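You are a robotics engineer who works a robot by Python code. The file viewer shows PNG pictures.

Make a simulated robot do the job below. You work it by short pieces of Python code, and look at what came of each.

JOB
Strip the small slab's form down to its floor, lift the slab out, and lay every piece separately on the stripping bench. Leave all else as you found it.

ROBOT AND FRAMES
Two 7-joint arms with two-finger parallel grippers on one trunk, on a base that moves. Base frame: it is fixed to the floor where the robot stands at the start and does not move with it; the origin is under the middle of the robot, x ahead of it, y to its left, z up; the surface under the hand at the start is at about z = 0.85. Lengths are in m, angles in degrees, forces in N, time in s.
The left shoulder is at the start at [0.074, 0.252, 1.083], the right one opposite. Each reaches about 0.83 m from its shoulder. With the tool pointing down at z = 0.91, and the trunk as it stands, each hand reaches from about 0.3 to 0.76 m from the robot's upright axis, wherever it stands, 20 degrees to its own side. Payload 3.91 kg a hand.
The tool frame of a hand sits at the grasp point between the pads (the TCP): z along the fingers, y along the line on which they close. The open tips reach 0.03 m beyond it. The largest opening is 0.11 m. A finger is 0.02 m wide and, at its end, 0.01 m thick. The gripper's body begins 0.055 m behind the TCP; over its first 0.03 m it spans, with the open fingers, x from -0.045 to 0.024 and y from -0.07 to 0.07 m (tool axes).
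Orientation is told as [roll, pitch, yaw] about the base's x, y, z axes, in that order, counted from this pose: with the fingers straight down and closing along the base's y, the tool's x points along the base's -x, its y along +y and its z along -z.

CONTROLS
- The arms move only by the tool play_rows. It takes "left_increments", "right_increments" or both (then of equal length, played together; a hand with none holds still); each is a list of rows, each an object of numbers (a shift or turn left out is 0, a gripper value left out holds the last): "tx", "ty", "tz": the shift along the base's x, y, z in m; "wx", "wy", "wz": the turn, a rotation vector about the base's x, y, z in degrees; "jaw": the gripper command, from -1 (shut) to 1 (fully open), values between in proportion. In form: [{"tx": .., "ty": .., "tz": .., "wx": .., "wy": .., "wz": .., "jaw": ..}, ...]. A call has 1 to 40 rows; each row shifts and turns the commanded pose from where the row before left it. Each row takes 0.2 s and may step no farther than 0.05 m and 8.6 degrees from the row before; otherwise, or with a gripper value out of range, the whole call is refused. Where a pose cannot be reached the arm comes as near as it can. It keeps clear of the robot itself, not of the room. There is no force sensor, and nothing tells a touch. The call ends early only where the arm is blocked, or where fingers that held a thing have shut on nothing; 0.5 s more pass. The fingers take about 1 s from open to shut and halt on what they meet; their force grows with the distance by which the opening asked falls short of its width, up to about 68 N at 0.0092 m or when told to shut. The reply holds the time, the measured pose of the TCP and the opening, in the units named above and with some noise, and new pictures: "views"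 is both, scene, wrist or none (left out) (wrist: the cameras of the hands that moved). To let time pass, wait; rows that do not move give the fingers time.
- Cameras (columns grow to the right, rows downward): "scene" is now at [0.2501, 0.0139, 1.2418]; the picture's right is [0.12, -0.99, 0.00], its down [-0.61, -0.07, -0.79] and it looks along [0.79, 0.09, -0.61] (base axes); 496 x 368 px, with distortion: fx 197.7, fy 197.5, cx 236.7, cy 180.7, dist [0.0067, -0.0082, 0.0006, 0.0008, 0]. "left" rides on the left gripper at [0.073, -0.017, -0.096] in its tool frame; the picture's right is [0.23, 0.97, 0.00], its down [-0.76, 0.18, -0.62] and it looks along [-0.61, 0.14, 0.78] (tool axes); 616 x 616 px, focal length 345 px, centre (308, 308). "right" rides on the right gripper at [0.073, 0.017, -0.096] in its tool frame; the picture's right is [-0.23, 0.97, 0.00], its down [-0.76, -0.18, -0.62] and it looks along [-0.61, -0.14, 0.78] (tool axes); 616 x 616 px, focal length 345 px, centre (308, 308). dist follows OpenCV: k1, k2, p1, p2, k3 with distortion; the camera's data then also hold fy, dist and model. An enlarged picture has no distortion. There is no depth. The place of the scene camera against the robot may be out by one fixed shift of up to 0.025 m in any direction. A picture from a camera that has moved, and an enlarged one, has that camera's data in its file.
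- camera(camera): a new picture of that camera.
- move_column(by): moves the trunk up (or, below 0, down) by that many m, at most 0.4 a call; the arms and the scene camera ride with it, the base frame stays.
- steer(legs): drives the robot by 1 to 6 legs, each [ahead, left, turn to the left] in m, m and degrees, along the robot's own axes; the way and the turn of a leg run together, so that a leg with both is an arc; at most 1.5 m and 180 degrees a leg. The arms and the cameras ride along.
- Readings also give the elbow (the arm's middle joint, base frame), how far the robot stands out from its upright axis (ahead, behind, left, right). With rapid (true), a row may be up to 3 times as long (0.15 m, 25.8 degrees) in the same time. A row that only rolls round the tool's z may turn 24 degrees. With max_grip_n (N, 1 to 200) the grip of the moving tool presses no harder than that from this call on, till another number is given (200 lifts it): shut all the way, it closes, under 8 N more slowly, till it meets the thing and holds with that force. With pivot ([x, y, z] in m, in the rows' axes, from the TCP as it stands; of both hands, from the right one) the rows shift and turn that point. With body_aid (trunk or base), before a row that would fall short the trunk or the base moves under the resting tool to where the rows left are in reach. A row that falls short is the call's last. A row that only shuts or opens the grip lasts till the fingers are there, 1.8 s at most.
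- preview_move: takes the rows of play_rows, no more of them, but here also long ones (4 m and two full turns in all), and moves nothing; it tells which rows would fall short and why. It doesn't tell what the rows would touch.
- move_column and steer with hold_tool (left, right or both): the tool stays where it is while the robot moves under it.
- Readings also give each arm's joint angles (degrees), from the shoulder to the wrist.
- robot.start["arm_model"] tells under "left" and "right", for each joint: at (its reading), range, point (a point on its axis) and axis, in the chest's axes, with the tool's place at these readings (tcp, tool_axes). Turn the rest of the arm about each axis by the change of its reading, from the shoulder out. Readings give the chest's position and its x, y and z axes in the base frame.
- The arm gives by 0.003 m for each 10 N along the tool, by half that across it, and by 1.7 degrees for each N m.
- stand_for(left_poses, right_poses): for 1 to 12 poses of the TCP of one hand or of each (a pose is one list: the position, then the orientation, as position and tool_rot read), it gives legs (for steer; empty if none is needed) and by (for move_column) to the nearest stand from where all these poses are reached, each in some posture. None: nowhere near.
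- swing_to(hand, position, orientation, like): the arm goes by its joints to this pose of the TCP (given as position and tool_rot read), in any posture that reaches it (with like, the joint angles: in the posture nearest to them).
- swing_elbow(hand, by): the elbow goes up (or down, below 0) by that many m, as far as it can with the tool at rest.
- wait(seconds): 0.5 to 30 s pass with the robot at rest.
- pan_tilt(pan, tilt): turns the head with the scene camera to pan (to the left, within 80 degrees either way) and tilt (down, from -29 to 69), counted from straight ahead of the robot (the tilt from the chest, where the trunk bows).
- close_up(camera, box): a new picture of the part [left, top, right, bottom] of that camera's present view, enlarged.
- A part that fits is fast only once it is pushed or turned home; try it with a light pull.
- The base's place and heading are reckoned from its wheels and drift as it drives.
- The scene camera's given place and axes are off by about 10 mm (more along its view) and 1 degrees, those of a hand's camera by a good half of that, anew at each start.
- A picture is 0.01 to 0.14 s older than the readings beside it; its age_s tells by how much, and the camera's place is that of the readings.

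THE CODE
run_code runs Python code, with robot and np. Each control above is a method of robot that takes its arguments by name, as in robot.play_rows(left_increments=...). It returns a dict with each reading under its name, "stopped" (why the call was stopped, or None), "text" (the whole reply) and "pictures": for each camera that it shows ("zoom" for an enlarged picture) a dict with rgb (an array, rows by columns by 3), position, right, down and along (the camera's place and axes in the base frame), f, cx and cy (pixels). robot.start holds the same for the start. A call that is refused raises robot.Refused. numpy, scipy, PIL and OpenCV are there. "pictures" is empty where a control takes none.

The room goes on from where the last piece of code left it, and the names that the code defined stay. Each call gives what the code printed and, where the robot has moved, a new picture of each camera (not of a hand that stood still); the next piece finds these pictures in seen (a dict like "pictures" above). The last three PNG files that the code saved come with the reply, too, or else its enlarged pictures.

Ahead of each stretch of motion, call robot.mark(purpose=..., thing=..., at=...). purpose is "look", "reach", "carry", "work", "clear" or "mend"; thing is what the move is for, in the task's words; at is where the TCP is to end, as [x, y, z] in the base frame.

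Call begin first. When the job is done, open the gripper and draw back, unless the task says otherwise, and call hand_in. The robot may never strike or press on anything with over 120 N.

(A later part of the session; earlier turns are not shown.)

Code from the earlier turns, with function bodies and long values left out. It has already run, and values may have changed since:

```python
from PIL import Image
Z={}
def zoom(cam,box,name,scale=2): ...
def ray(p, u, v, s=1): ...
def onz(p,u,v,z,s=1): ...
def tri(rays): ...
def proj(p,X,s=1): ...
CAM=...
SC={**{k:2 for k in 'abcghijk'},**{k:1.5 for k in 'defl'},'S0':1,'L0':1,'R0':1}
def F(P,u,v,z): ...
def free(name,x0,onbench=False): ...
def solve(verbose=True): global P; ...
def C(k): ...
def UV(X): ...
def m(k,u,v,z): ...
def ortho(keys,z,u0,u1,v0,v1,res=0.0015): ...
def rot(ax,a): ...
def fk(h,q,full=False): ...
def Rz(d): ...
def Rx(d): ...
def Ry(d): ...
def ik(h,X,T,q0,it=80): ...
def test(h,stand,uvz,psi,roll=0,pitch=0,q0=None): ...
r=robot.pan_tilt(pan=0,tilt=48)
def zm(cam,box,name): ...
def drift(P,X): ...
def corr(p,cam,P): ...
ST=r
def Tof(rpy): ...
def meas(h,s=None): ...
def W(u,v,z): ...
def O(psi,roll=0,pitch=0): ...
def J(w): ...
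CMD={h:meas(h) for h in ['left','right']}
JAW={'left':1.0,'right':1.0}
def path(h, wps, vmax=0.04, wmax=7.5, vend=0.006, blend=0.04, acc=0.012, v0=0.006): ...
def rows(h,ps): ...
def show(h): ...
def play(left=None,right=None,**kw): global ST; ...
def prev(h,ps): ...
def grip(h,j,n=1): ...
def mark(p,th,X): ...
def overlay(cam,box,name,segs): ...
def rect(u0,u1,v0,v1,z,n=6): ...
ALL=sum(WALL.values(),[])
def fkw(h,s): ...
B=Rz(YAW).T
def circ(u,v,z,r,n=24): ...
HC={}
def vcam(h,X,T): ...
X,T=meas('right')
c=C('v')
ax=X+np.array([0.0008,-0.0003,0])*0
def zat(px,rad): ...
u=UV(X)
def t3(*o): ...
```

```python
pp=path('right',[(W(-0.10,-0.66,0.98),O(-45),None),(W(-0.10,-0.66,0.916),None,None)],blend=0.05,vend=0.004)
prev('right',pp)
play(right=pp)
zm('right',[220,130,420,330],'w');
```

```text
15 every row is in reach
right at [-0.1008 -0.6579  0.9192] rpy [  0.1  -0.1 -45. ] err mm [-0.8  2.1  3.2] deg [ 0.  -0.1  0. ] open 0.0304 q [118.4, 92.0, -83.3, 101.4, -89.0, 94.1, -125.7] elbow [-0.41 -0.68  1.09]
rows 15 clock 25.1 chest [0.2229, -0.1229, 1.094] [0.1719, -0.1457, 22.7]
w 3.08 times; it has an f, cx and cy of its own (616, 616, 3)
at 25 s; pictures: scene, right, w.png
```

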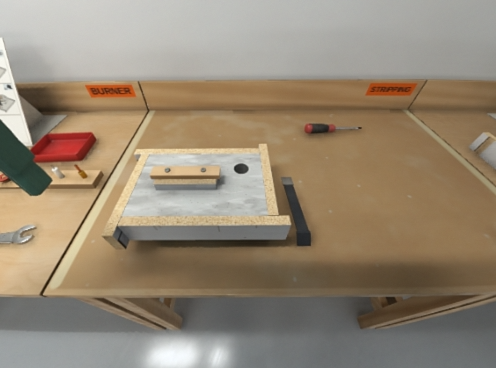

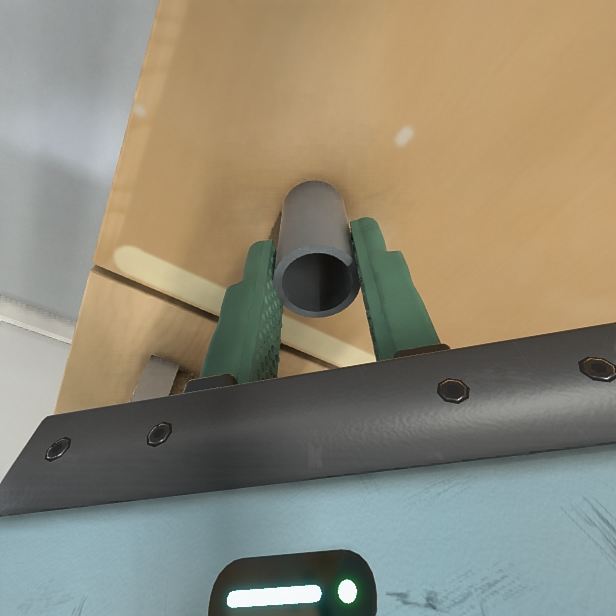

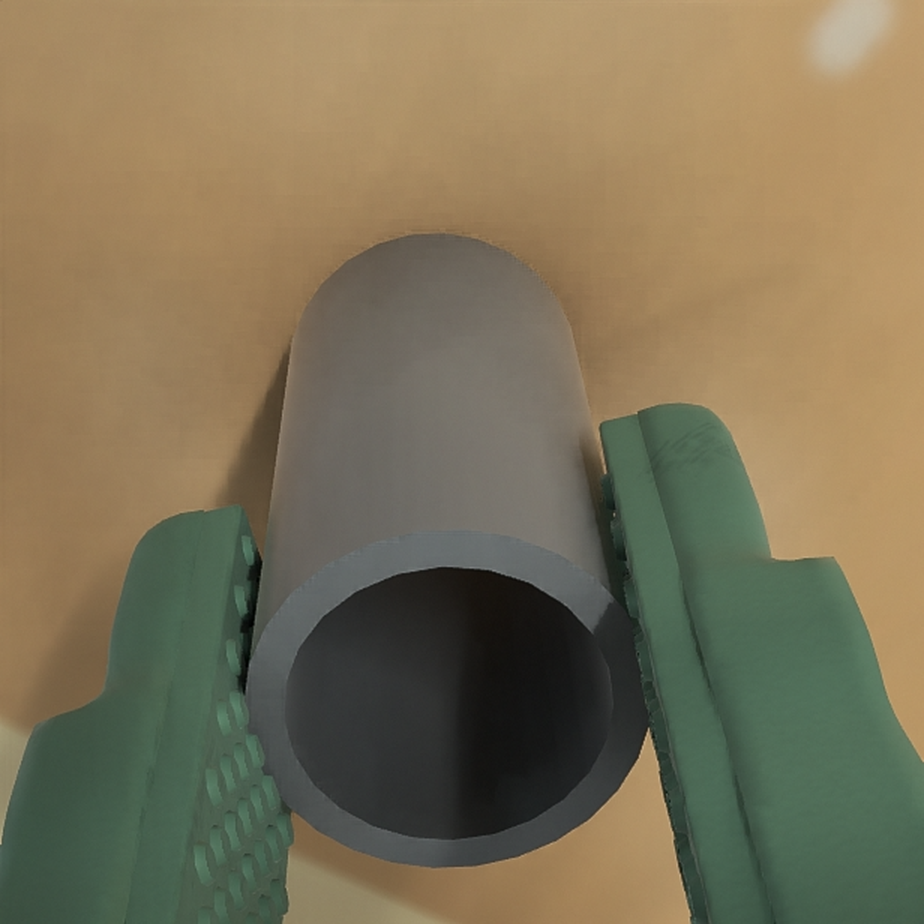

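```python
zm('scene',[300,105,370,150],'sd')
mark('clear',"pipe sleeve",W(-0.10,-0.66,1.0))
play(right=grip('right',J(0.072)))
mark('reach',"block-out",W(0.0005,0.0235,0.972))
pp=path('right',[(W(-0.10,-0.66,1.02),None,None),(W(0.0005,0.0235,1.05),O(-90),None),(W(0.0005,0.0235,1.005),None,None)],blend=0.04,vmax=0.045)
prev('right',pp)
play(right=pp)
overlay('right',[100,0,516,416],'t',ALL+rect(-0.025,0.025,-0.035,0.085,0.955))
```

```text
sd 7.10 times; it has an f, cx and cy of its own (369, 496, 3)
right at [-0.1009 -0.658   0.9137] rpy [  0.   -0.1 -45. ] err mm [-0.9  2.  -2.3] deg [-0.1 -0.1  0. ] open 0.0723 q [118.0, 92.2, -83.8, 101.8, -89.2, 93.2, -125.5] elbow [-0.41 -0.68  1.09]
rows 1 clock 26.0 chest [0.2236, -0.1229, 1.0945] [0.1719, -0.1457, 22.7]
23 every row is in reach
right at [0.0018 0.0256 1.0043] rpy [ -0.2   0.  -90.1] err mm [ 1.3  2.1 -0.7] deg [ 0.   0.2 -0.1] open 0.0723 q [133.6, -9.9, -87.0, 63.4, -79.0, 96.4, -15.8] elbow [-0.11 -0.26  1.15]
rows 23 clock 31.4 chest [0.2239, -0.1217, 1.0934] [0.1719, -0.1457, 22.7]
t 1.48 times; it has an f, cx and cy of its own (616, 616, 3)
at 31 s; pictures: scene, right, sd.png, t.png
```

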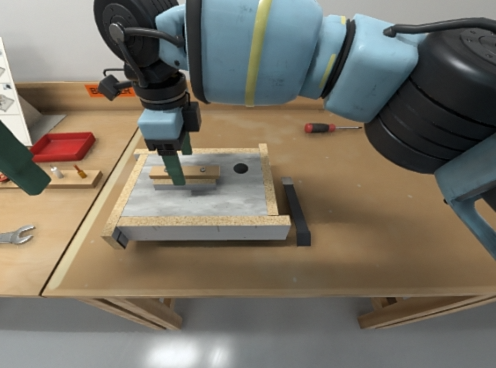

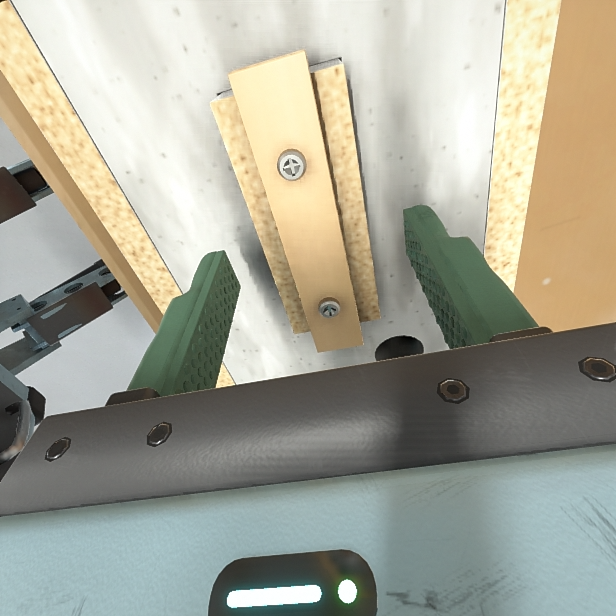

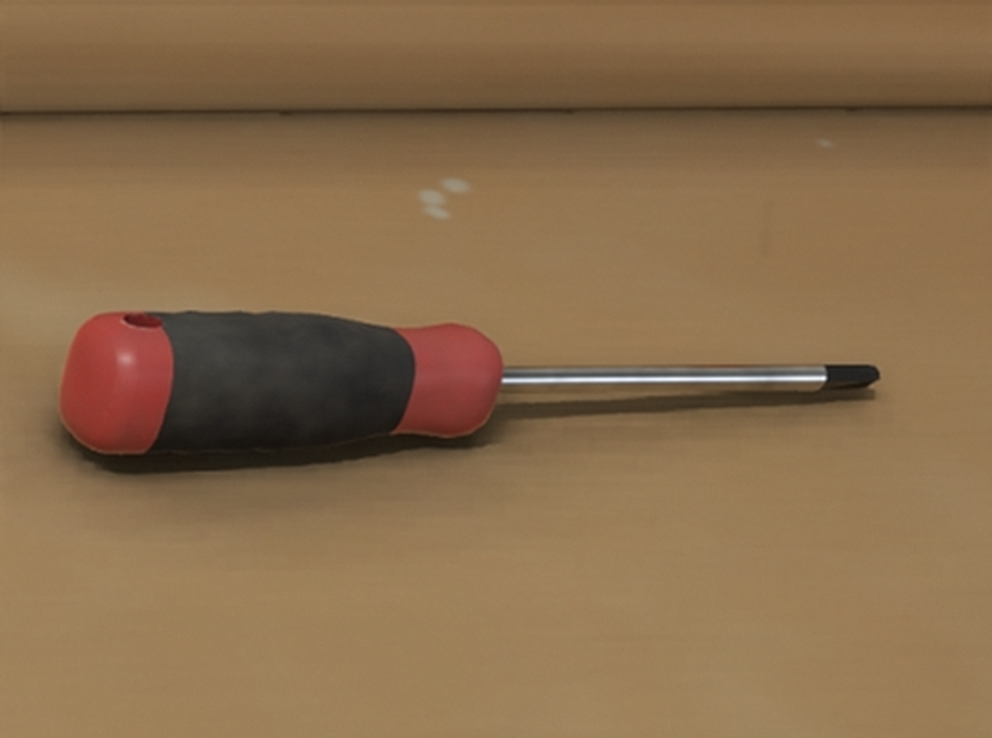

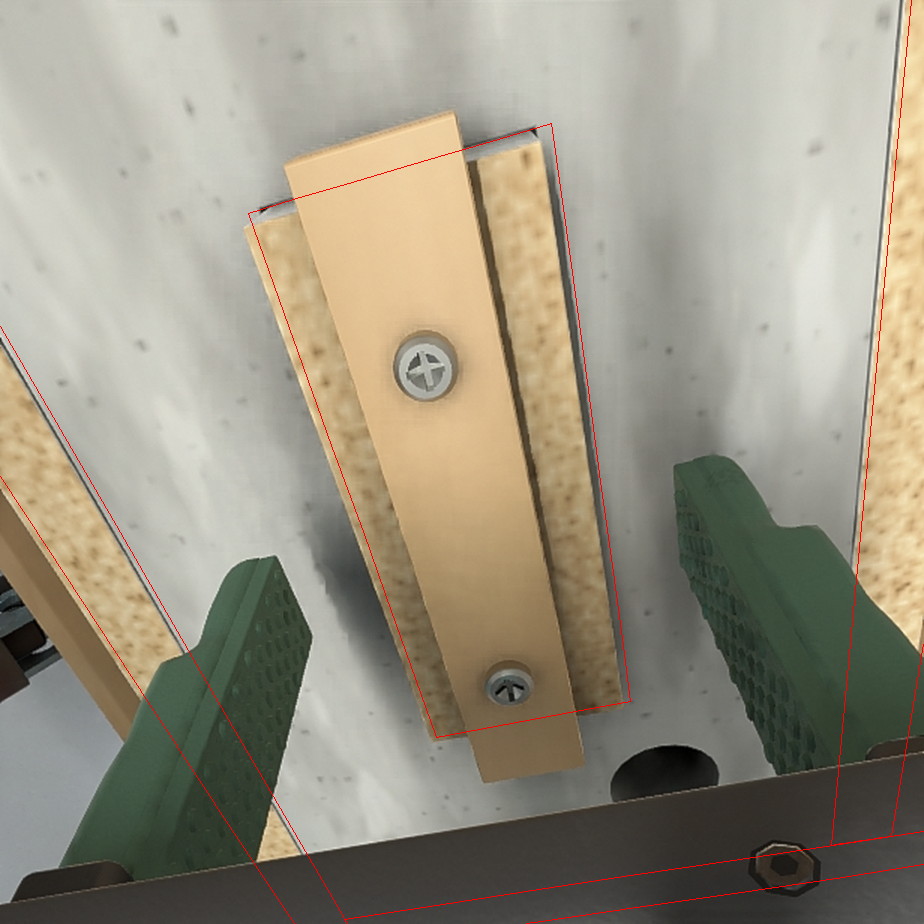

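```python
Z['t2']=Z['t'];CAM['t2']='right';SC['t2']=1.5
play(right=path('right',[(W(-0.0005,0.023,0.9725),None,None)],vmax=0.02)+[(W(-0.0005,0.023,0.9725),O(-90),-1)])
zb0=ST['right_position'][2]
mark('work',"block-out",W(-0.0005,0.023,1.03))
play(right=path('right',[(W(-0.0005,0.023,0.988),None,None)],vmax=0.004,v0=0.003,vend=0.003))
zm('scene',[130,120,260,220],'u1');
```

```text
right at [-0.0006  0.0251  0.9722] rpy [ -0.2   0.  -90. ] err mm [-0.1  2.1 -0.3] deg [-0.   0.2  0. ] open 0.0492 q [130.7, -9.3, -88.9, 65.7, -80.8, 93.7, -14.8] elbow [-0.1  -0.26  1.14]
rows 4 clock 33.4 chest [0.2237, -0.1219, 1.0934] [0.1719, -0.1457, 22.7]
right at [-0.0006  0.0251  0.9722] rpy [ -0.3   0.  -90. ] err mm [ -0.1   2.1 -15.8] deg [-0.   0.3  0. ] open 0.0492 q [130.8, -9.1, -88.9, 66.2, -80.8, 93.7, -14.4] elbow [-0.11 -0.26  1.14]
rows 4 clock 34.5 chest [0.226, -0.1216, 1.0931] [0.1719, -0.1457, 22.7]
u1 3.69 times; it has an f, cx and cy of its own (369, 496, 3)
at 35 s; pictures: scene, right, u1.png
```

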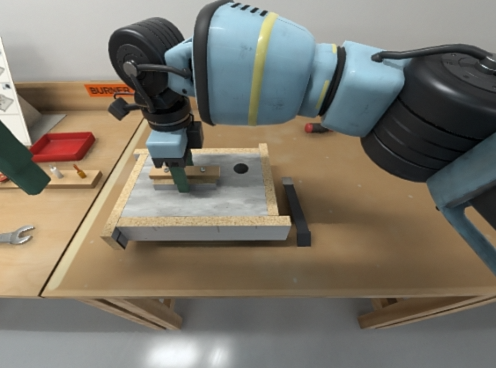

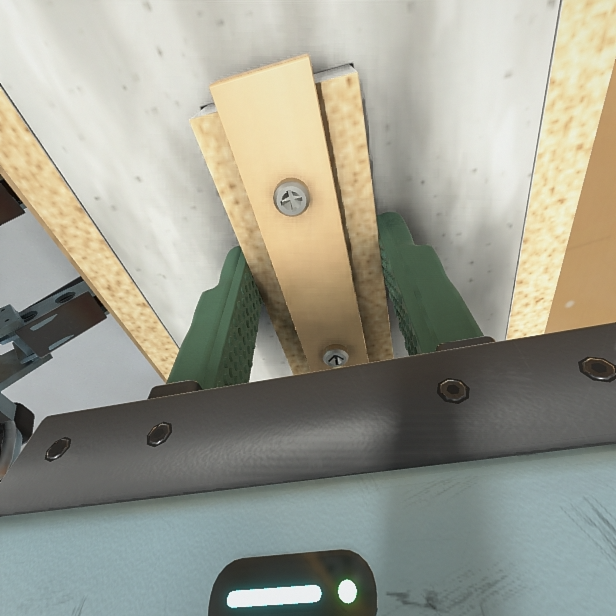

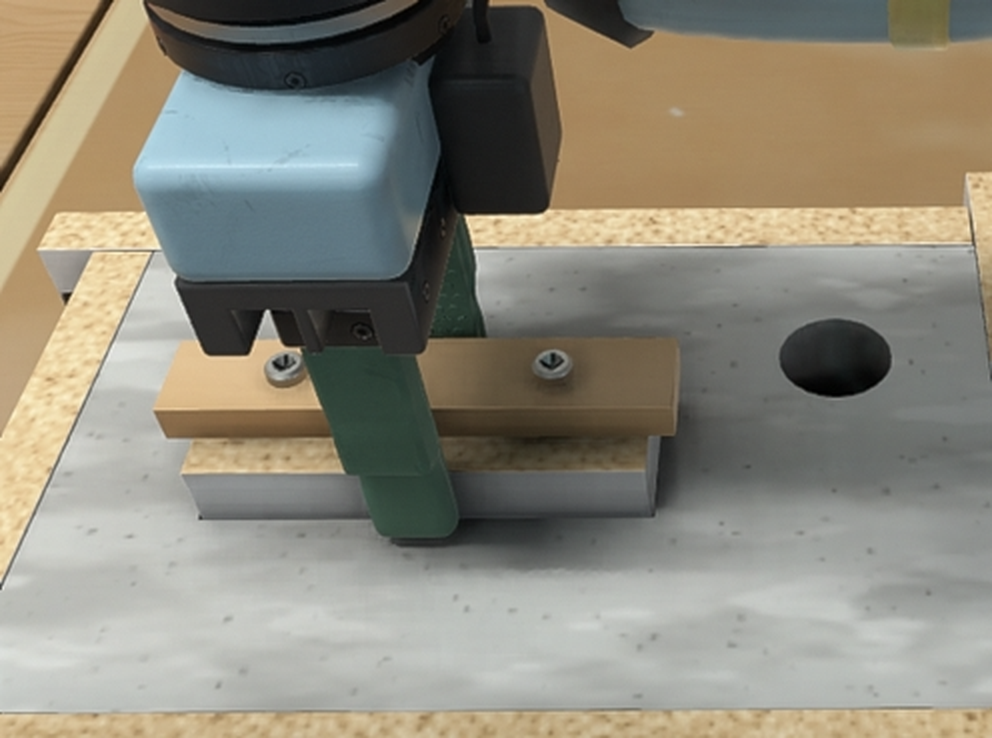

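```python
Xb=W(-0.0005,0.024,0.988)
seq=[(Xb,O(-90,a),-1) for a in [2.5,2.5,-2.5,-2.5,2.5,2.5,-2.5,-2.5,0]]
play(right=seq)
```

```text
right at [0.0004 0.0248 0.9748] rpy [ -0.8  -0.1 -90.1] err mm [  0.9   0.8 -13.2] deg [-0.1  0.8 -0.1] open 0.0492 q [130.9, -9.3, -88.5, 65.5, -80.4, 94.3, -14.7] elbow [-0.1  -0.26  1.14]
rows 9 clock 36.7 chest [0.2261, -0.1213, 1.0933] [0.1719, -0.1457, 22.7]
at 37 s; pictures: scene
```

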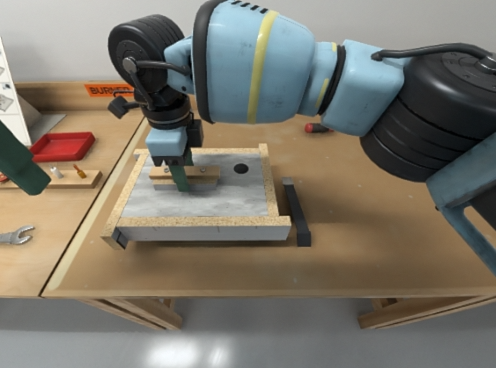

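```python
zm('scene',[130,120,260,220],'u2');zm('right',[100,0,516,416],'u3');
```

```text
u2 3.69 times; it has an f, cx and cy of its own (369, 496, 3)
u3 1.48 times; it has an f, cx and cy of its own (616, 616, 3)
at 37 s; pictures: u2.png, u3.png
```

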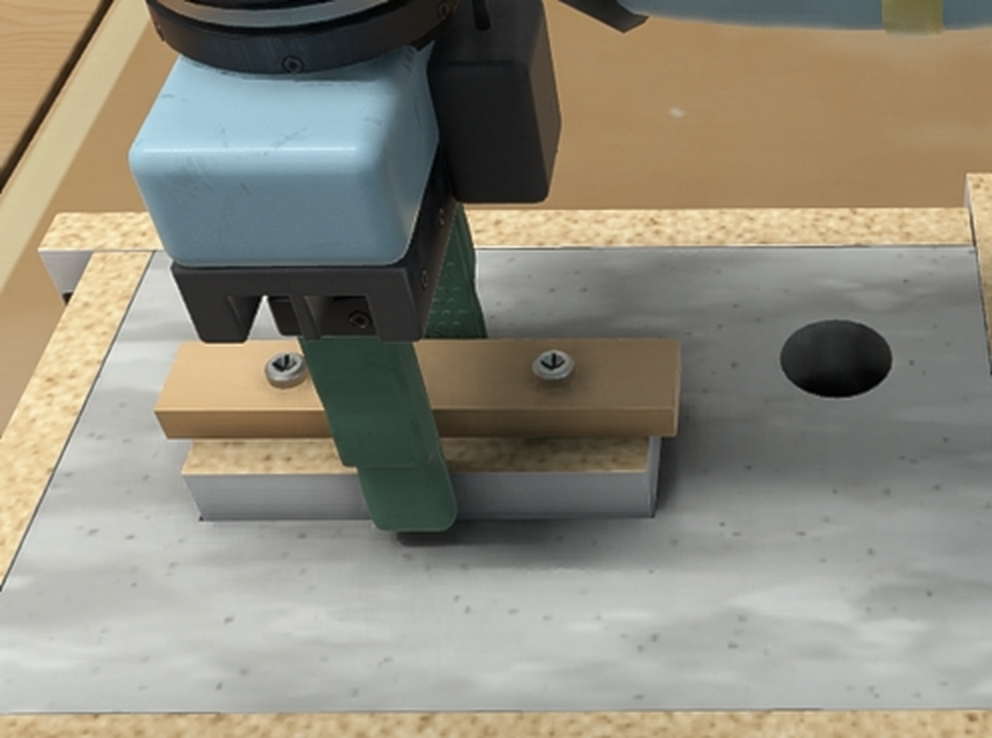

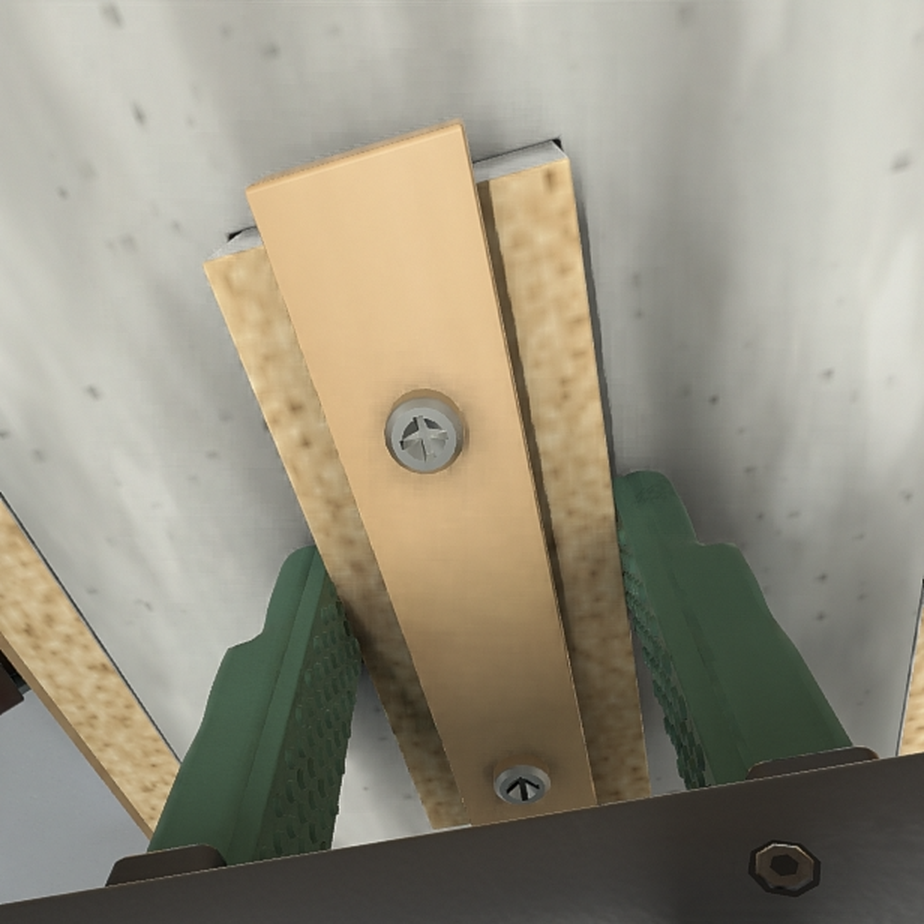

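```python
play(right=path('right',[(W(0.0,0.024,1.0005),O(-90,-0.6),None)],vmax=0.003,v0=0.003,vend=0.003))
zm('scene',[130,120,260,220],'u2');
```

```text
STOPPED clock: 38.3
left_position: [0.3867, 0.2312, 1.126]
left_tool_rot: [0.0, 0.1, 23.0]
left_opening: 0.11
left_joint angles: [21.8, 131.8, 40.8, 123.1, 138.6, -86.8, 50.7]
left_elbow: [0.1054, 0.3545, 1.3143]
right_position: [0.5836, 0.16, 0.9993]
right_tool_rot: [-0.6, 0.2, -67.2]
right_opening: 0.0
right_joint angles: [132.9, -9.7, -86.9, 63.7, -79.2, 96.1, -15.4]
right_elbow: [0.5973, -0.1457, 1.1518]
right joints allow a turn about the tool's z of: [160.0, -150.0]
trunk travel left (down, up): [-0.347, 0.167]
robot x, y, heading: [0.172, -0.1457, 22.7]
stands out: [0.555, 0.307, 0.565, 0.316]
chest position: [0.2234, -0.1227, 1.0936]
chest axes: [[0.7896, 0.3351, -0.5141], [-0.3906, 0.9206, 0.0001], [0.4733, 0.2008, 0.8577]]
head pan, tilt: [0.0, 48.0]
stopped in row 5 (right hand): the held thing left the tool; the commanded pose is now the measured one
right at [-0.0001  0.0245  0.9993] rpy [ -0.6   0.2 -90.3] err mm [-0.1  0.5 -1.2] deg [ 0.2 -0.  -0.3] open 0.0 q [132.9, -9.7, -86.9, 63.7, -79.2, 96.1, -15.4] elbow [-0.11 -0.26  1.15]
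rows 5 clock 38.3 chest [0.2234, -0.1227, 1.0936] [0.172, -0.1457, 22.7]
u2 3.69 times; it has an f, cx and cy of its own (369, 496, 3)
at 38 s; pictures: scene, right, u2.png
```

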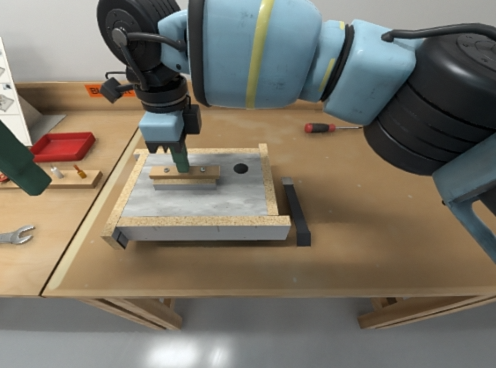

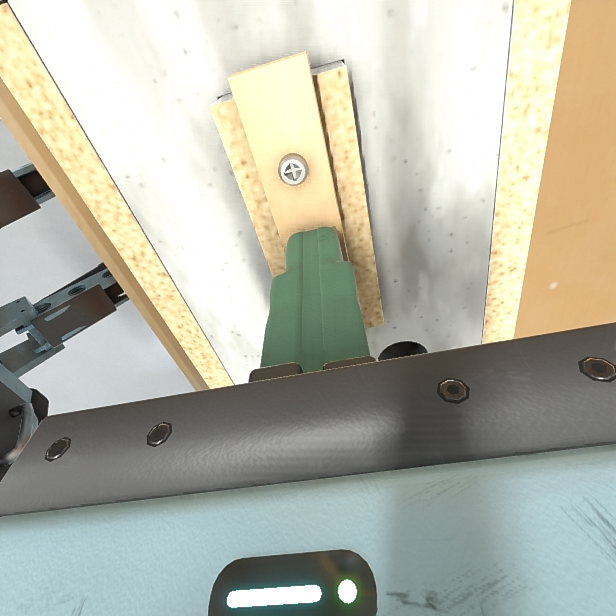

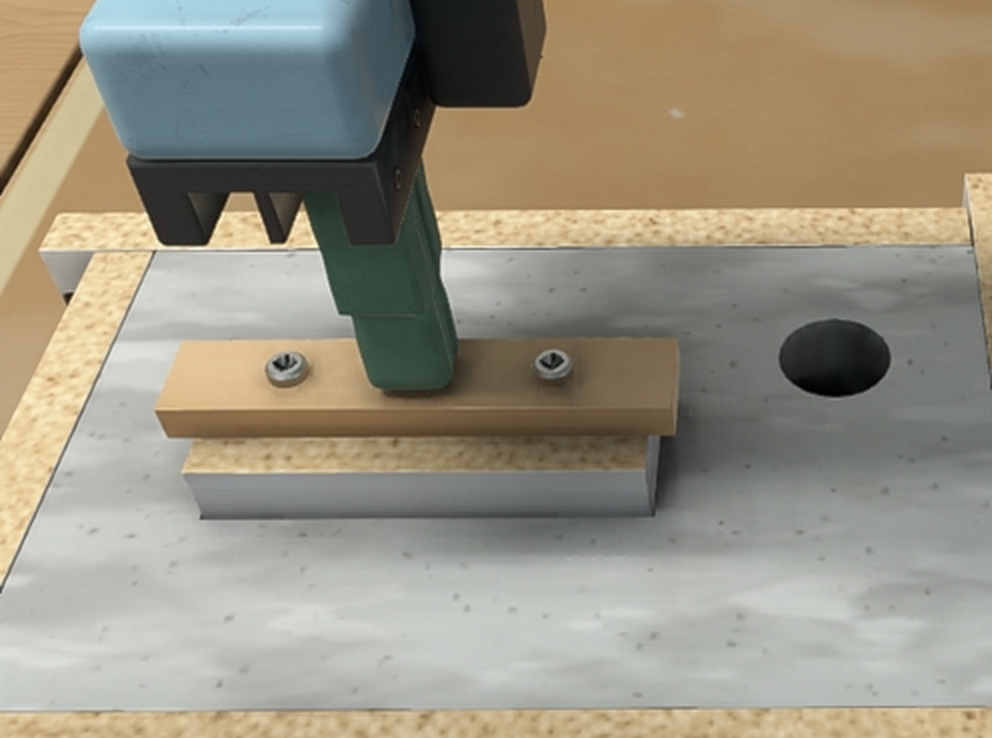

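```python
CMD['right']=meas('right');JAW['right']=-1
zm('left',[200,155,300,255],'x1');zm('left',[190,290,290,390],'x2');zm('right',[190,40,370,220],'x3');
print('pin R',m('v',712,574,0.893))
```

```text
x1 6.16 times; it has an f, cx and cy of its own (616, 616, 3)
x2 6.16 times; it has an f, cx and cy of its own (616, 616, 3)
x3 3.42 times; it has an f, cx and cy of its own (616, 616, 3)
pin R [ 0.0697 -0.1495  0.893 ]
at 38 s; pictures: x1.png, x2.png, x3.png
```

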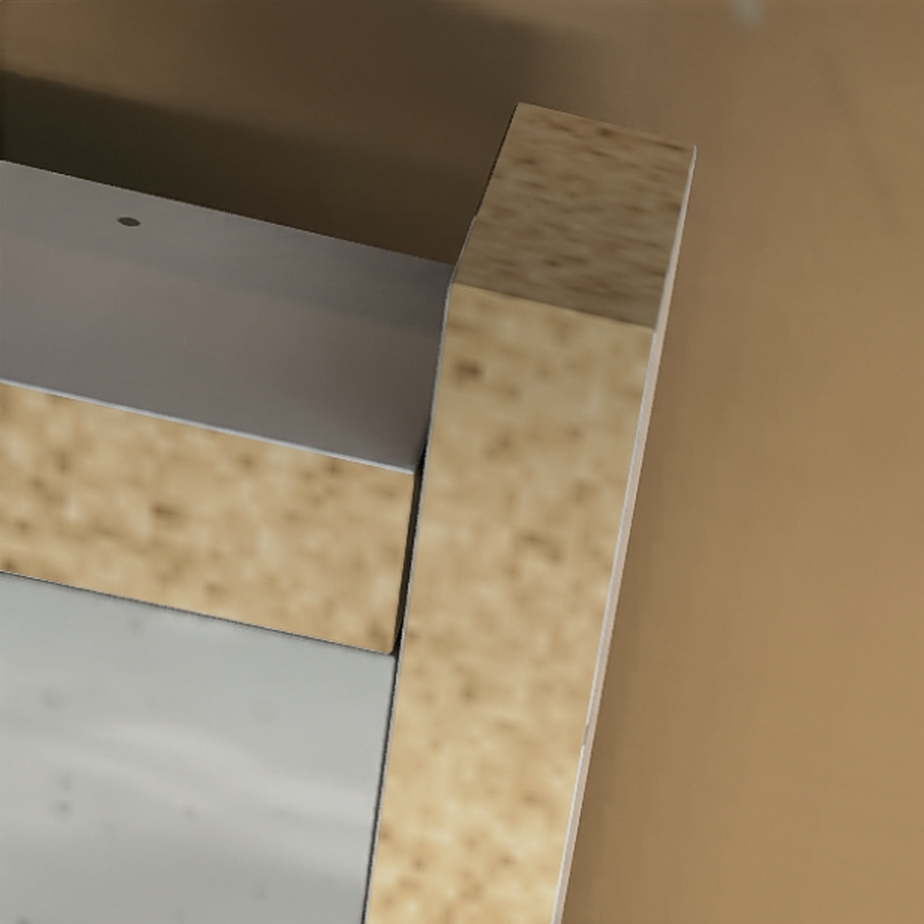

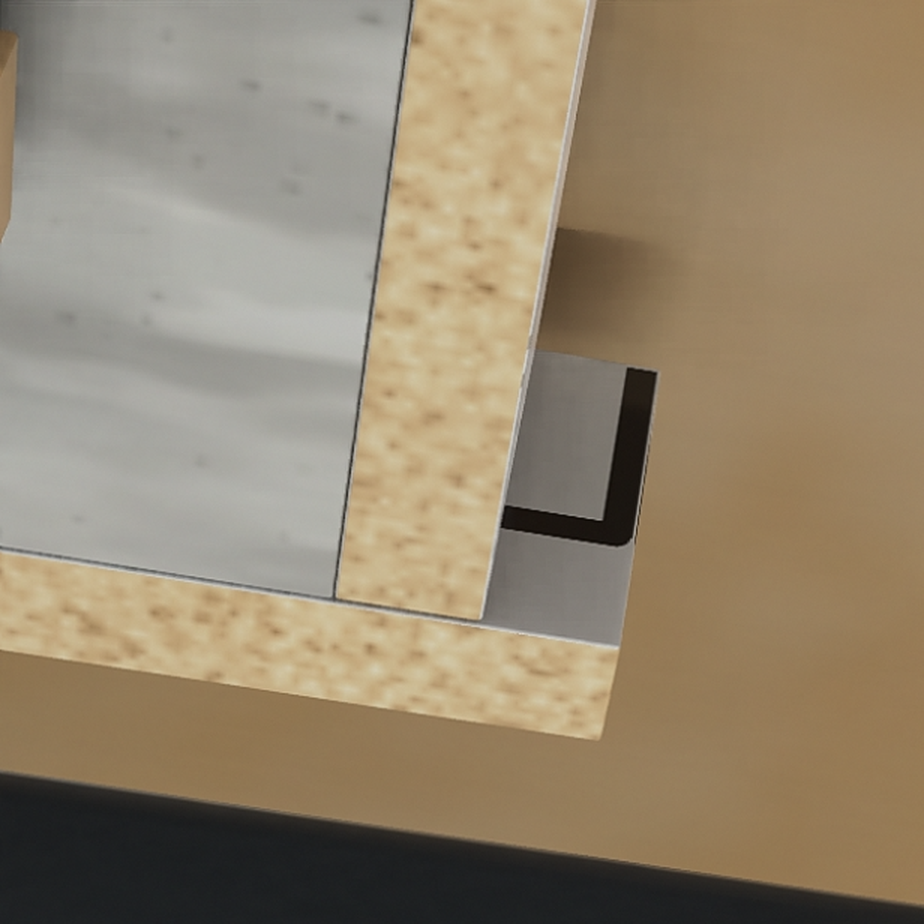

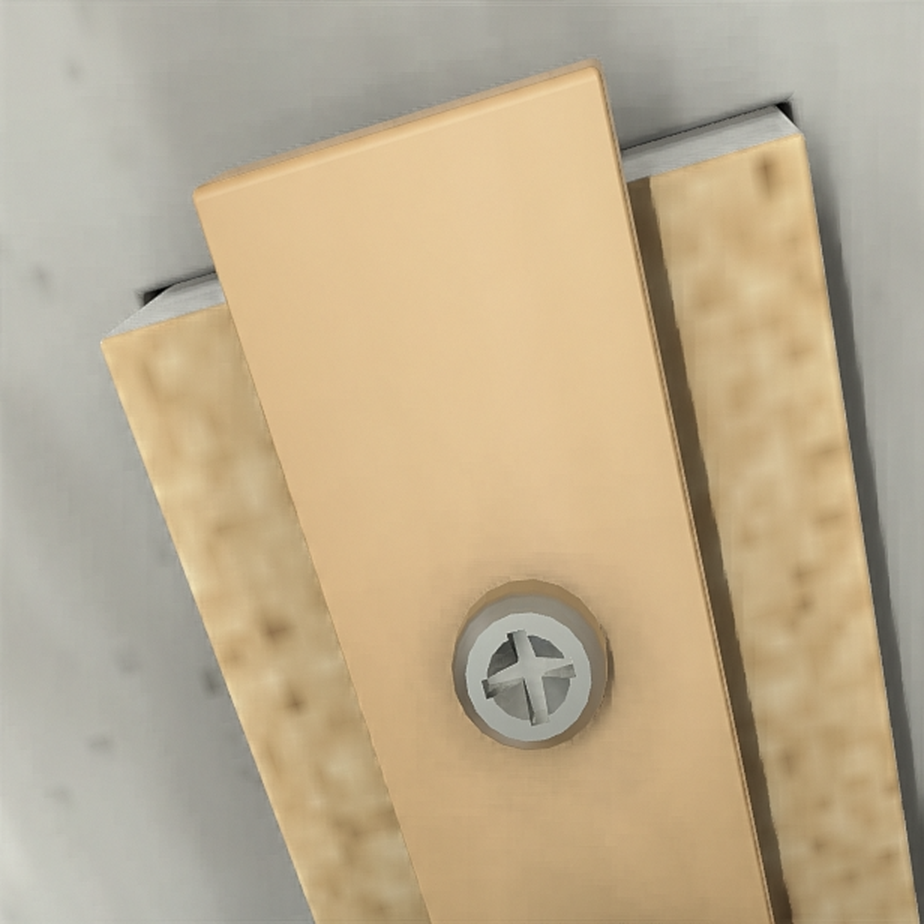

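```python
mark('reach',"form's near wall",W(-0.0948,-0.1635,0.915))
play(right=path('right',[(W(-0.02,-0.02,1.02),O(-90),J(0.02)),(W(-0.0948,-0.1645,1.01),None,J(0.05)),(W(-0.0948,-0.1645,0.975),None,None)],blend=0.03))
overlay('right',[150,80,470,400],'t',ALL)
```

```text
right at [-0.0973 -0.1638  0.9747] rpy [ -0.   -0.1 -90. ] err mm [-2.5  0.7 -0.3] deg [-0.1 -0.   0. ] open 0.0508 q [130.7, 26.8, -85.4, 117.2, -78.1, 94.1, 1.0] elbow [-0.12 -0.47  1.13]
rows 10 clock 40.7 chest [0.2239, -0.1233, 1.0929] [0.1719, -0.1457, 22.7]
t 1.93 times; it has an f, cx and cy of its own (616, 616, 3)
at 41 s; pictures: scene, right, t.png
```

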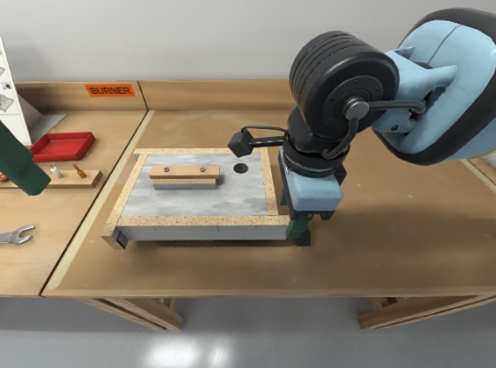

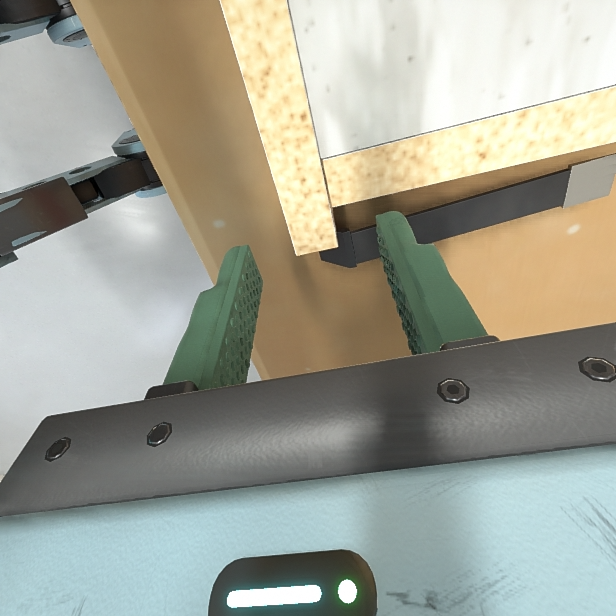

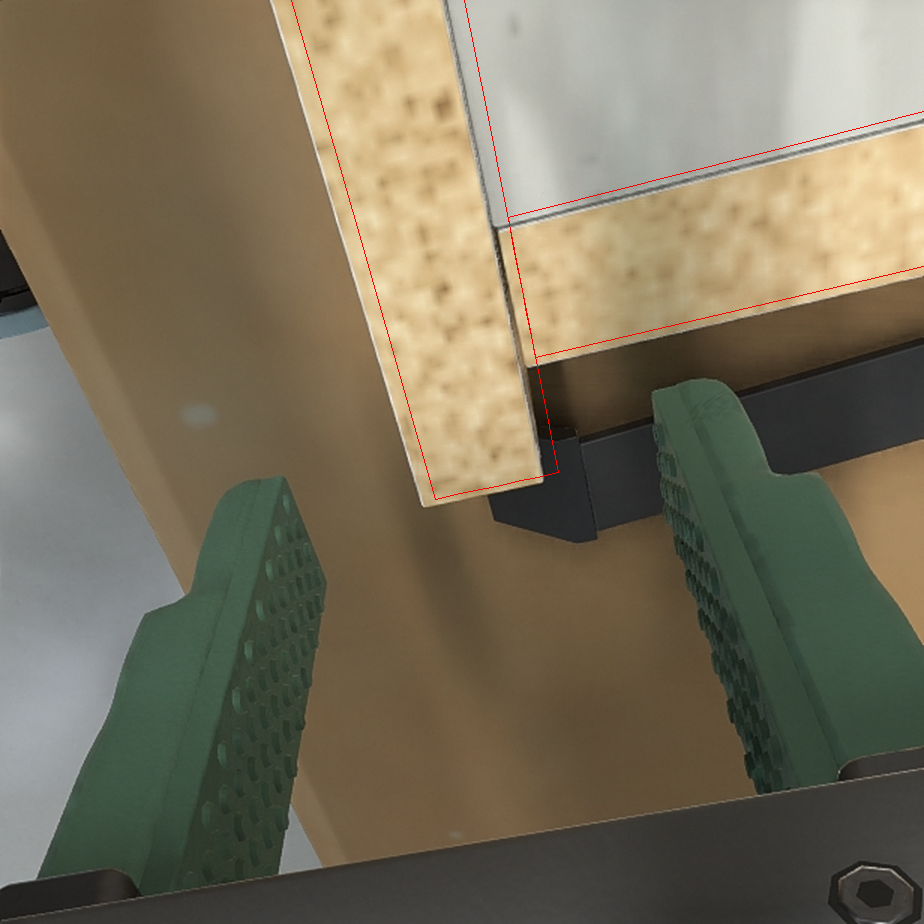

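```python
Z['t3']=Z['t'];CAM['t3']='right';SC['t3']=1.5
play(right=path('right',[(W(-0.0945,-0.1625,0.915),None,None)],vmax=0.025)+[(W(-0.0945,-0.1625,0.915),O(-90),-1)])
mark('work',"form's near wall",W(-0.12,-0.1625,0.915))
play(right=path('right',[(W(-0.106,-0.1625,0.915),None,None)],vmax=0.0025,v0=0.002,vend=0.002))
zm('scene',[95,150,335,290],'u1');
```

```text
right at [-0.0954 -0.1622  0.9152] rpy [  0.   -0.1 -89.9] err mm [-0.9  0.3  0.2] deg [-0.1 -0.   0.1] open 0.0186 q [124.8, 26.8, -89.8, 118.7, -86.0, 90.1, 1.8] elbow [-0.11 -0.47  1.1 ]
rows 6 clock 42.8 chest [0.2235, -0.1235, 1.0929] [0.1719, -0.1457, 22.7]
right at [-0.0957 -0.1622  0.9152] rpy [ -0.1  -0.1 -90.1] err mm [10.3  0.3  0.2] deg [-0.1  0.1 -0.1] open 0.0186 q [124.8, 26.8, -89.6, 119.4, -86.1, 90.3, 2.6] elbow [-0.11 -0.47  1.1 ]
rows 5 clock 44.1 chest [0.2257, -0.1202, 1.0918] [0.1721, -0.1456, 22.7]
u1 2.07 times; it has an f, cx and cy of its own (369, 496, 3)
at 44 s; pictures: scene, right, u1.png
```

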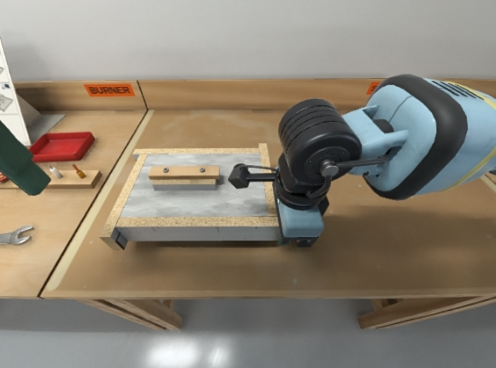

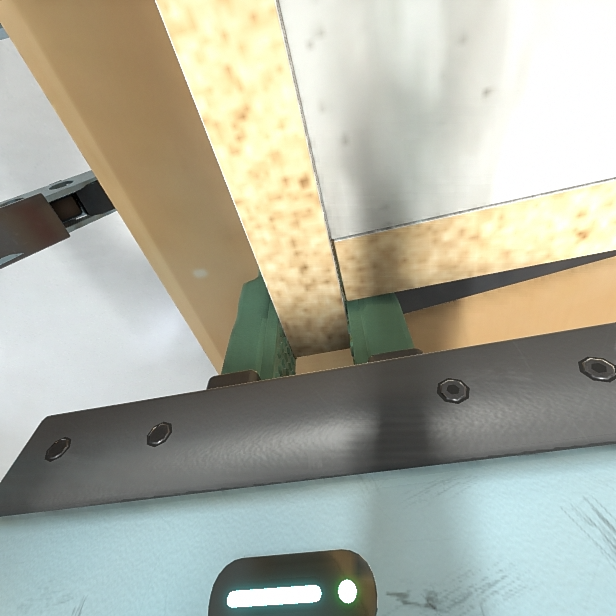

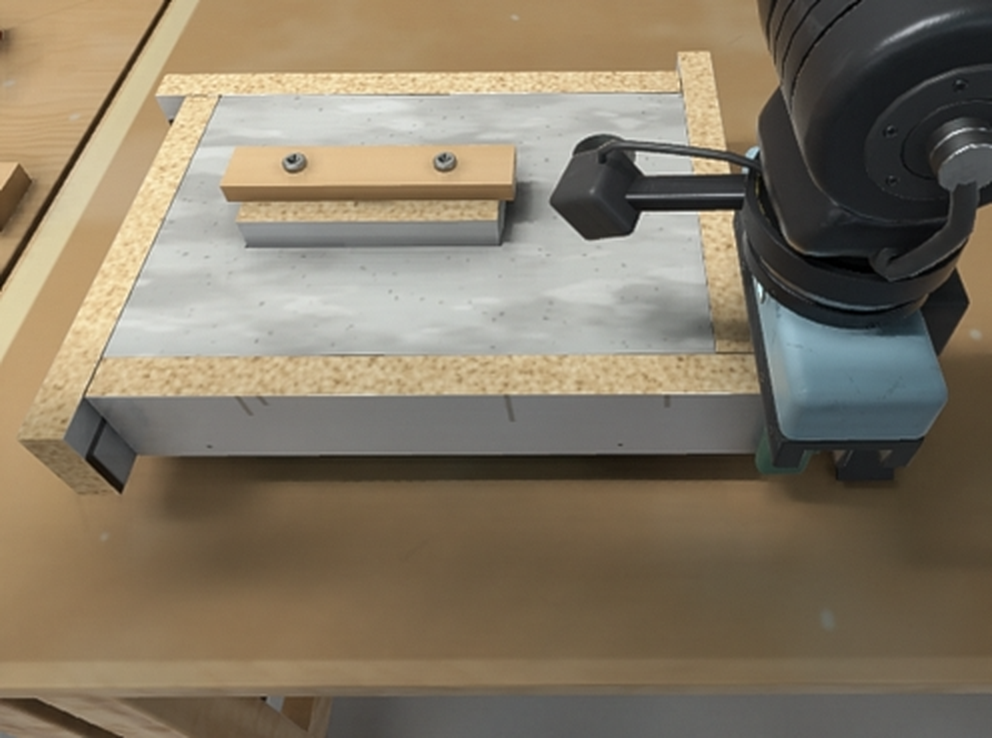

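```python
play(right=path('right',[(W(-0.0955,-0.170,0.915),None,None)],vmax=0.003,v0=0.003,vend=0.002))
if UV(ST['right_position'])[1]>-0.165:
    play(right=path('right',[(W(-0.0955,-0.1628,0.928),None,None)],vmax=0.003,v0=0.003,vend=0.002))
zm('scene',[95,150,335,290],'u1');
```

```text
right at [-0.0955 -0.1621  0.9152] rpy [ -0.1  -0.1 -90.1] err mm [0.  7.9 0.2] deg [-0.1  0.1 -0.1] open 0.0186 q [124.7, 27.2, -89.7, 119.1, -86.2, 90.2, 1.9] elbow [-0.12 -0.47  1.1 ]
rows 5 clock 45.3 chest [0.2235, -0.1197, 1.0929] [0.1717, -0.1456, 22.7]
right at [-0.0955 -0.1621  0.9153] rpy [ -0.1  -0.2 -90.1] err mm [  0.    0.7 -12.7] deg [-0.2  0.1 -0.1] open 0.0186 q [126.0, 26.7, -90.4, 119.1, -85.3, 89.7, 2.3] elbow [-0.11 -0.47  1.11]
rows 5 clock 46.5 chest [0.2254, -0.122, 1.0912] [0.172, -0.1458, 22.7]
u1 2.07 times; it has an f, cx and cy of its own (369, 496, 3)
at 46 s; pictures: scene, u1.png
```

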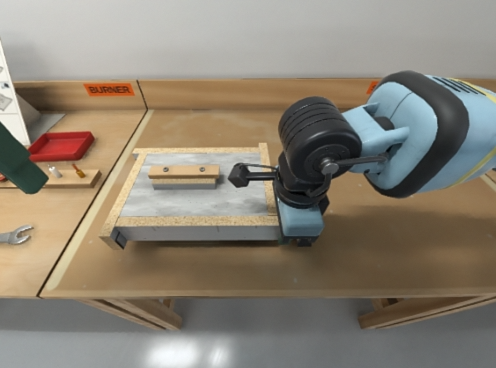

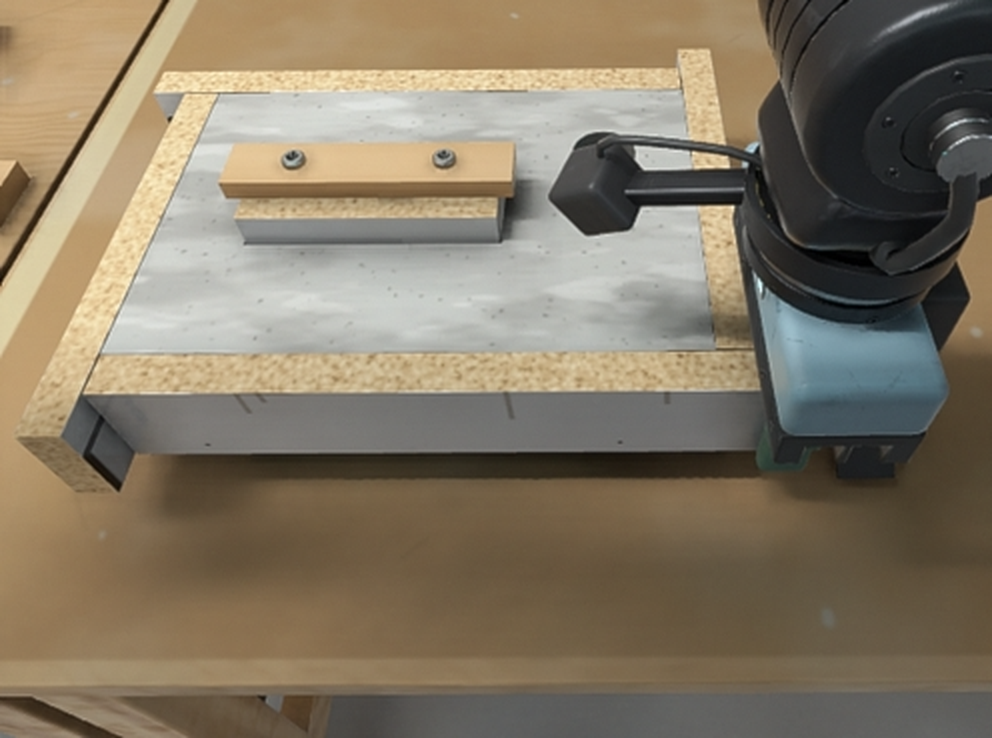

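```python
cR=np.array(r['chest axes']).T
def dq(q0,q1): return (B@cR@(fk('right',q1)[0]-fk('right',q0)[0])*1000).round(1)
q0=[124.8, 26.8, -89.8, 118.7, -86.0, 90.1, 1.8]
print('near out',dq(q0,[124.8, 26.8, -89.6, 119.4, -86.1, 90.3, 2.6]),'cmd -11.5')
print('near len',dq(q0,[124.7, 27.2, -89.7, 119.1, -86.2, 90.2, 1.9]),'cmd -7.5')
print('near up',dq(q0,[126.0, 26.7, -90.4, 119.1, -85.3, 89.7, 2.3]),'cmd 13')
q0=[122.7, 8.6, -88.8, 61.4, -89.3, 92.2, -127.1]
print('right 5',dq(q0,[122.7, 8.9, -88.8, 61.8, -89.3, 92.2, -127.0]))
print('right 10',dq(q0,[122.7, 9.2, -88.7, 62.3, -89.2, 92.1, -126.8]))
print('right 14',dq(q0,[122.7, 9.3, -88.8, 62.3, -89.2, 92.1, -126.9]))
print('block 15.5',dq([130.7, -9.3, -88.9, 65.7, -80.8, 93.7, -14.8],[130.8, -9.1, -88.9, 66.2, -80.8, 93.7, -14.4]))
print(ST['text'])
zm('scene',[110,215,210,275],'y1');zm('scene',[215,215,315,275],'y2')
for n in ['y1','y2']:
    a=np.array(Image.open(n+'.png')).astype(float);Image.fromarray((255*(a/255)**0.5).astype(np.uint8)).save(n+'.png')
```

```text
near out [-3.2 -0.   0.8] cmd -11.5
near len [-0.4 -2.2 -0.1] cmd -7.5
near up [-2.   0.   3.4] cmd 13
right 5 [-0.5 -1.4  0. ]
right 10 [-1.4 -1.7  0.5]
right 14 [-1.1 -2.9  0. ]
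block 15.5 [-1.  -0.7  0.6]
clock: 46.5
left_position: [0.3883, 0.2327, 1.1281]
left_tool_rot: [0.0, 0.1, 23.0]
left_opening: 0.11
left_joint angles: [22.2, 131.8, 41.0, 122.8, 138.9, -87.2, 50.6]
left_elbow: [0.1036, 0.3553, 1.3112]
right_position: [0.5689, -0.0491, 0.9153]
right_tool_rot: [-0.1, -0.2, -67.0]
right_opening: 0.0186
right_joint angles: [126.0, 26.7, -90.4, 119.1, -85.3, 89.7, 2.3]
right_elbow: [0.6721, -0.341, 1.1064]
right joints allow a turn about the tool's z of: [170.0, -170.0]
trunk travel left (down, up): [-0.347, 0.167]
robot x, y, heading: [0.172, -0.1458, 22.7]
stands out: [0.463, 0.306, 0.565, 0.432]
chest position: [0.2254, -0.122, 1.0912]
chest axes: [[0.7874, 0.3339, -0.5182], [-0.3904, 0.9207, 0.0], [0.4771, 0.2023, 0.8553]]
head pan, tilt: [0.0, 48.0]
y1 4.96 times; it has an f, cx and cy of its own (369, 496, 3)
y2 4.97 times; it has an f, cx and cy of its own (369, 496, 3)
at 46 s; pictures: y1.png, y2.png
```

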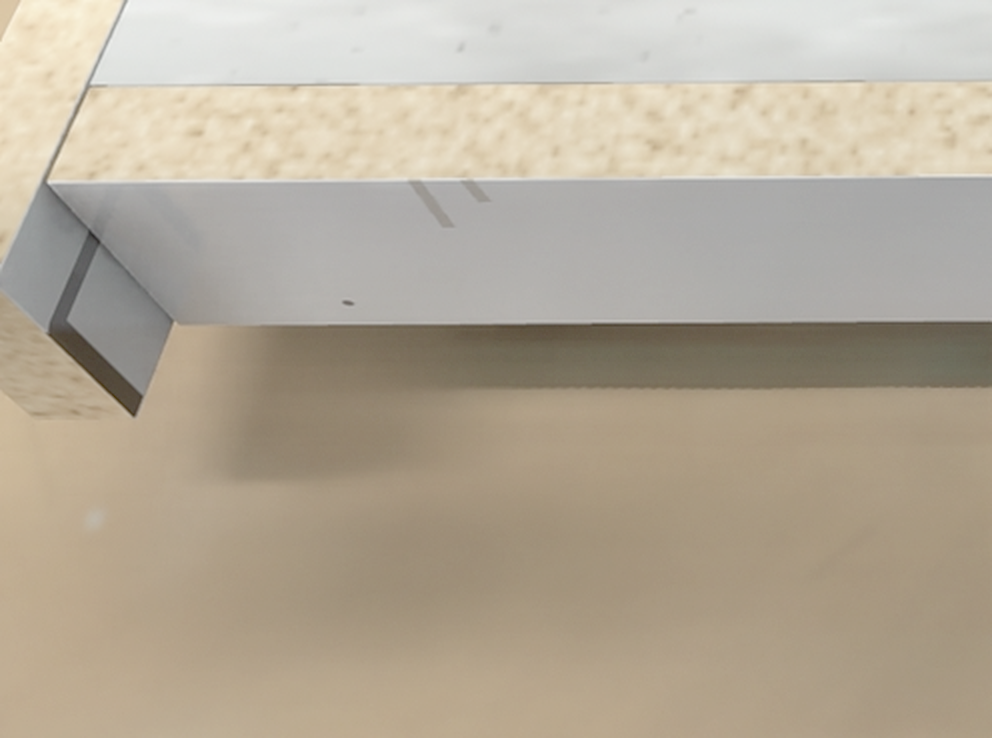

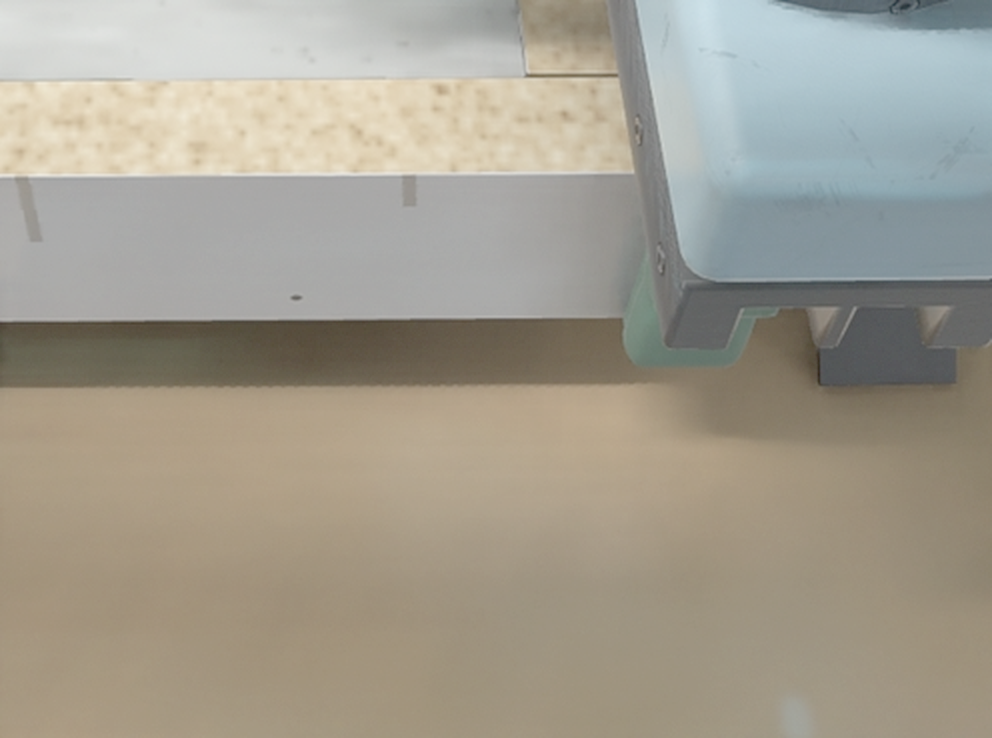

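```python
pl=path('left',[(W(-0.1195,0.1385,1.03),O(0),J(0.05)),(W(-0.1195,0.1385,0.975),None,None)],blend=0.03)
prev('left',pl)
mark('reach',"form's left wall",W(-0.1175,0.1385,0.915))
play(right=path('right',[(W(-0.0955,-0.1625,0.902),None,None)],vmax=0.003,v0=0.003,vend=0.002),left=pl)
overlay('left',[150,80,470,400],'t4',ALL)
```

```text
8 every row is in reach
left at [-0.1203  0.1396  0.9745] rpy [ 0.1  0.1 -0.1] err mm [-0.8  1.1 -0.5] deg [ 0.1  0.1 -0.1] open 0.0516 q [-1.9, 134.5, 40.2, 131.7, 117.6, -65.7, 63.1] elbow [-0.27  0.38  1.28]
right at [-0.0955 -0.1621  0.915 ] rpy [  0.1   0.1 -90. ] err mm [ 0.   0.4 13. ] deg [ 0.1 -0.1  0. ] open 0.0186 q [125.2, 26.9, -90.4, 118.7, -86.0, 89.4, 1.7] elbow [-0.11 -0.47  1.11]
rows 9 clock 49.1 chest [0.2227, -0.1224, 1.0941] [0.1719, -0.1457, 22.7]
t4 1.93 times; it has an f, cx and cy of its own (616, 616, 3)
at 49 s; pictures: scene, left, t4.png
```

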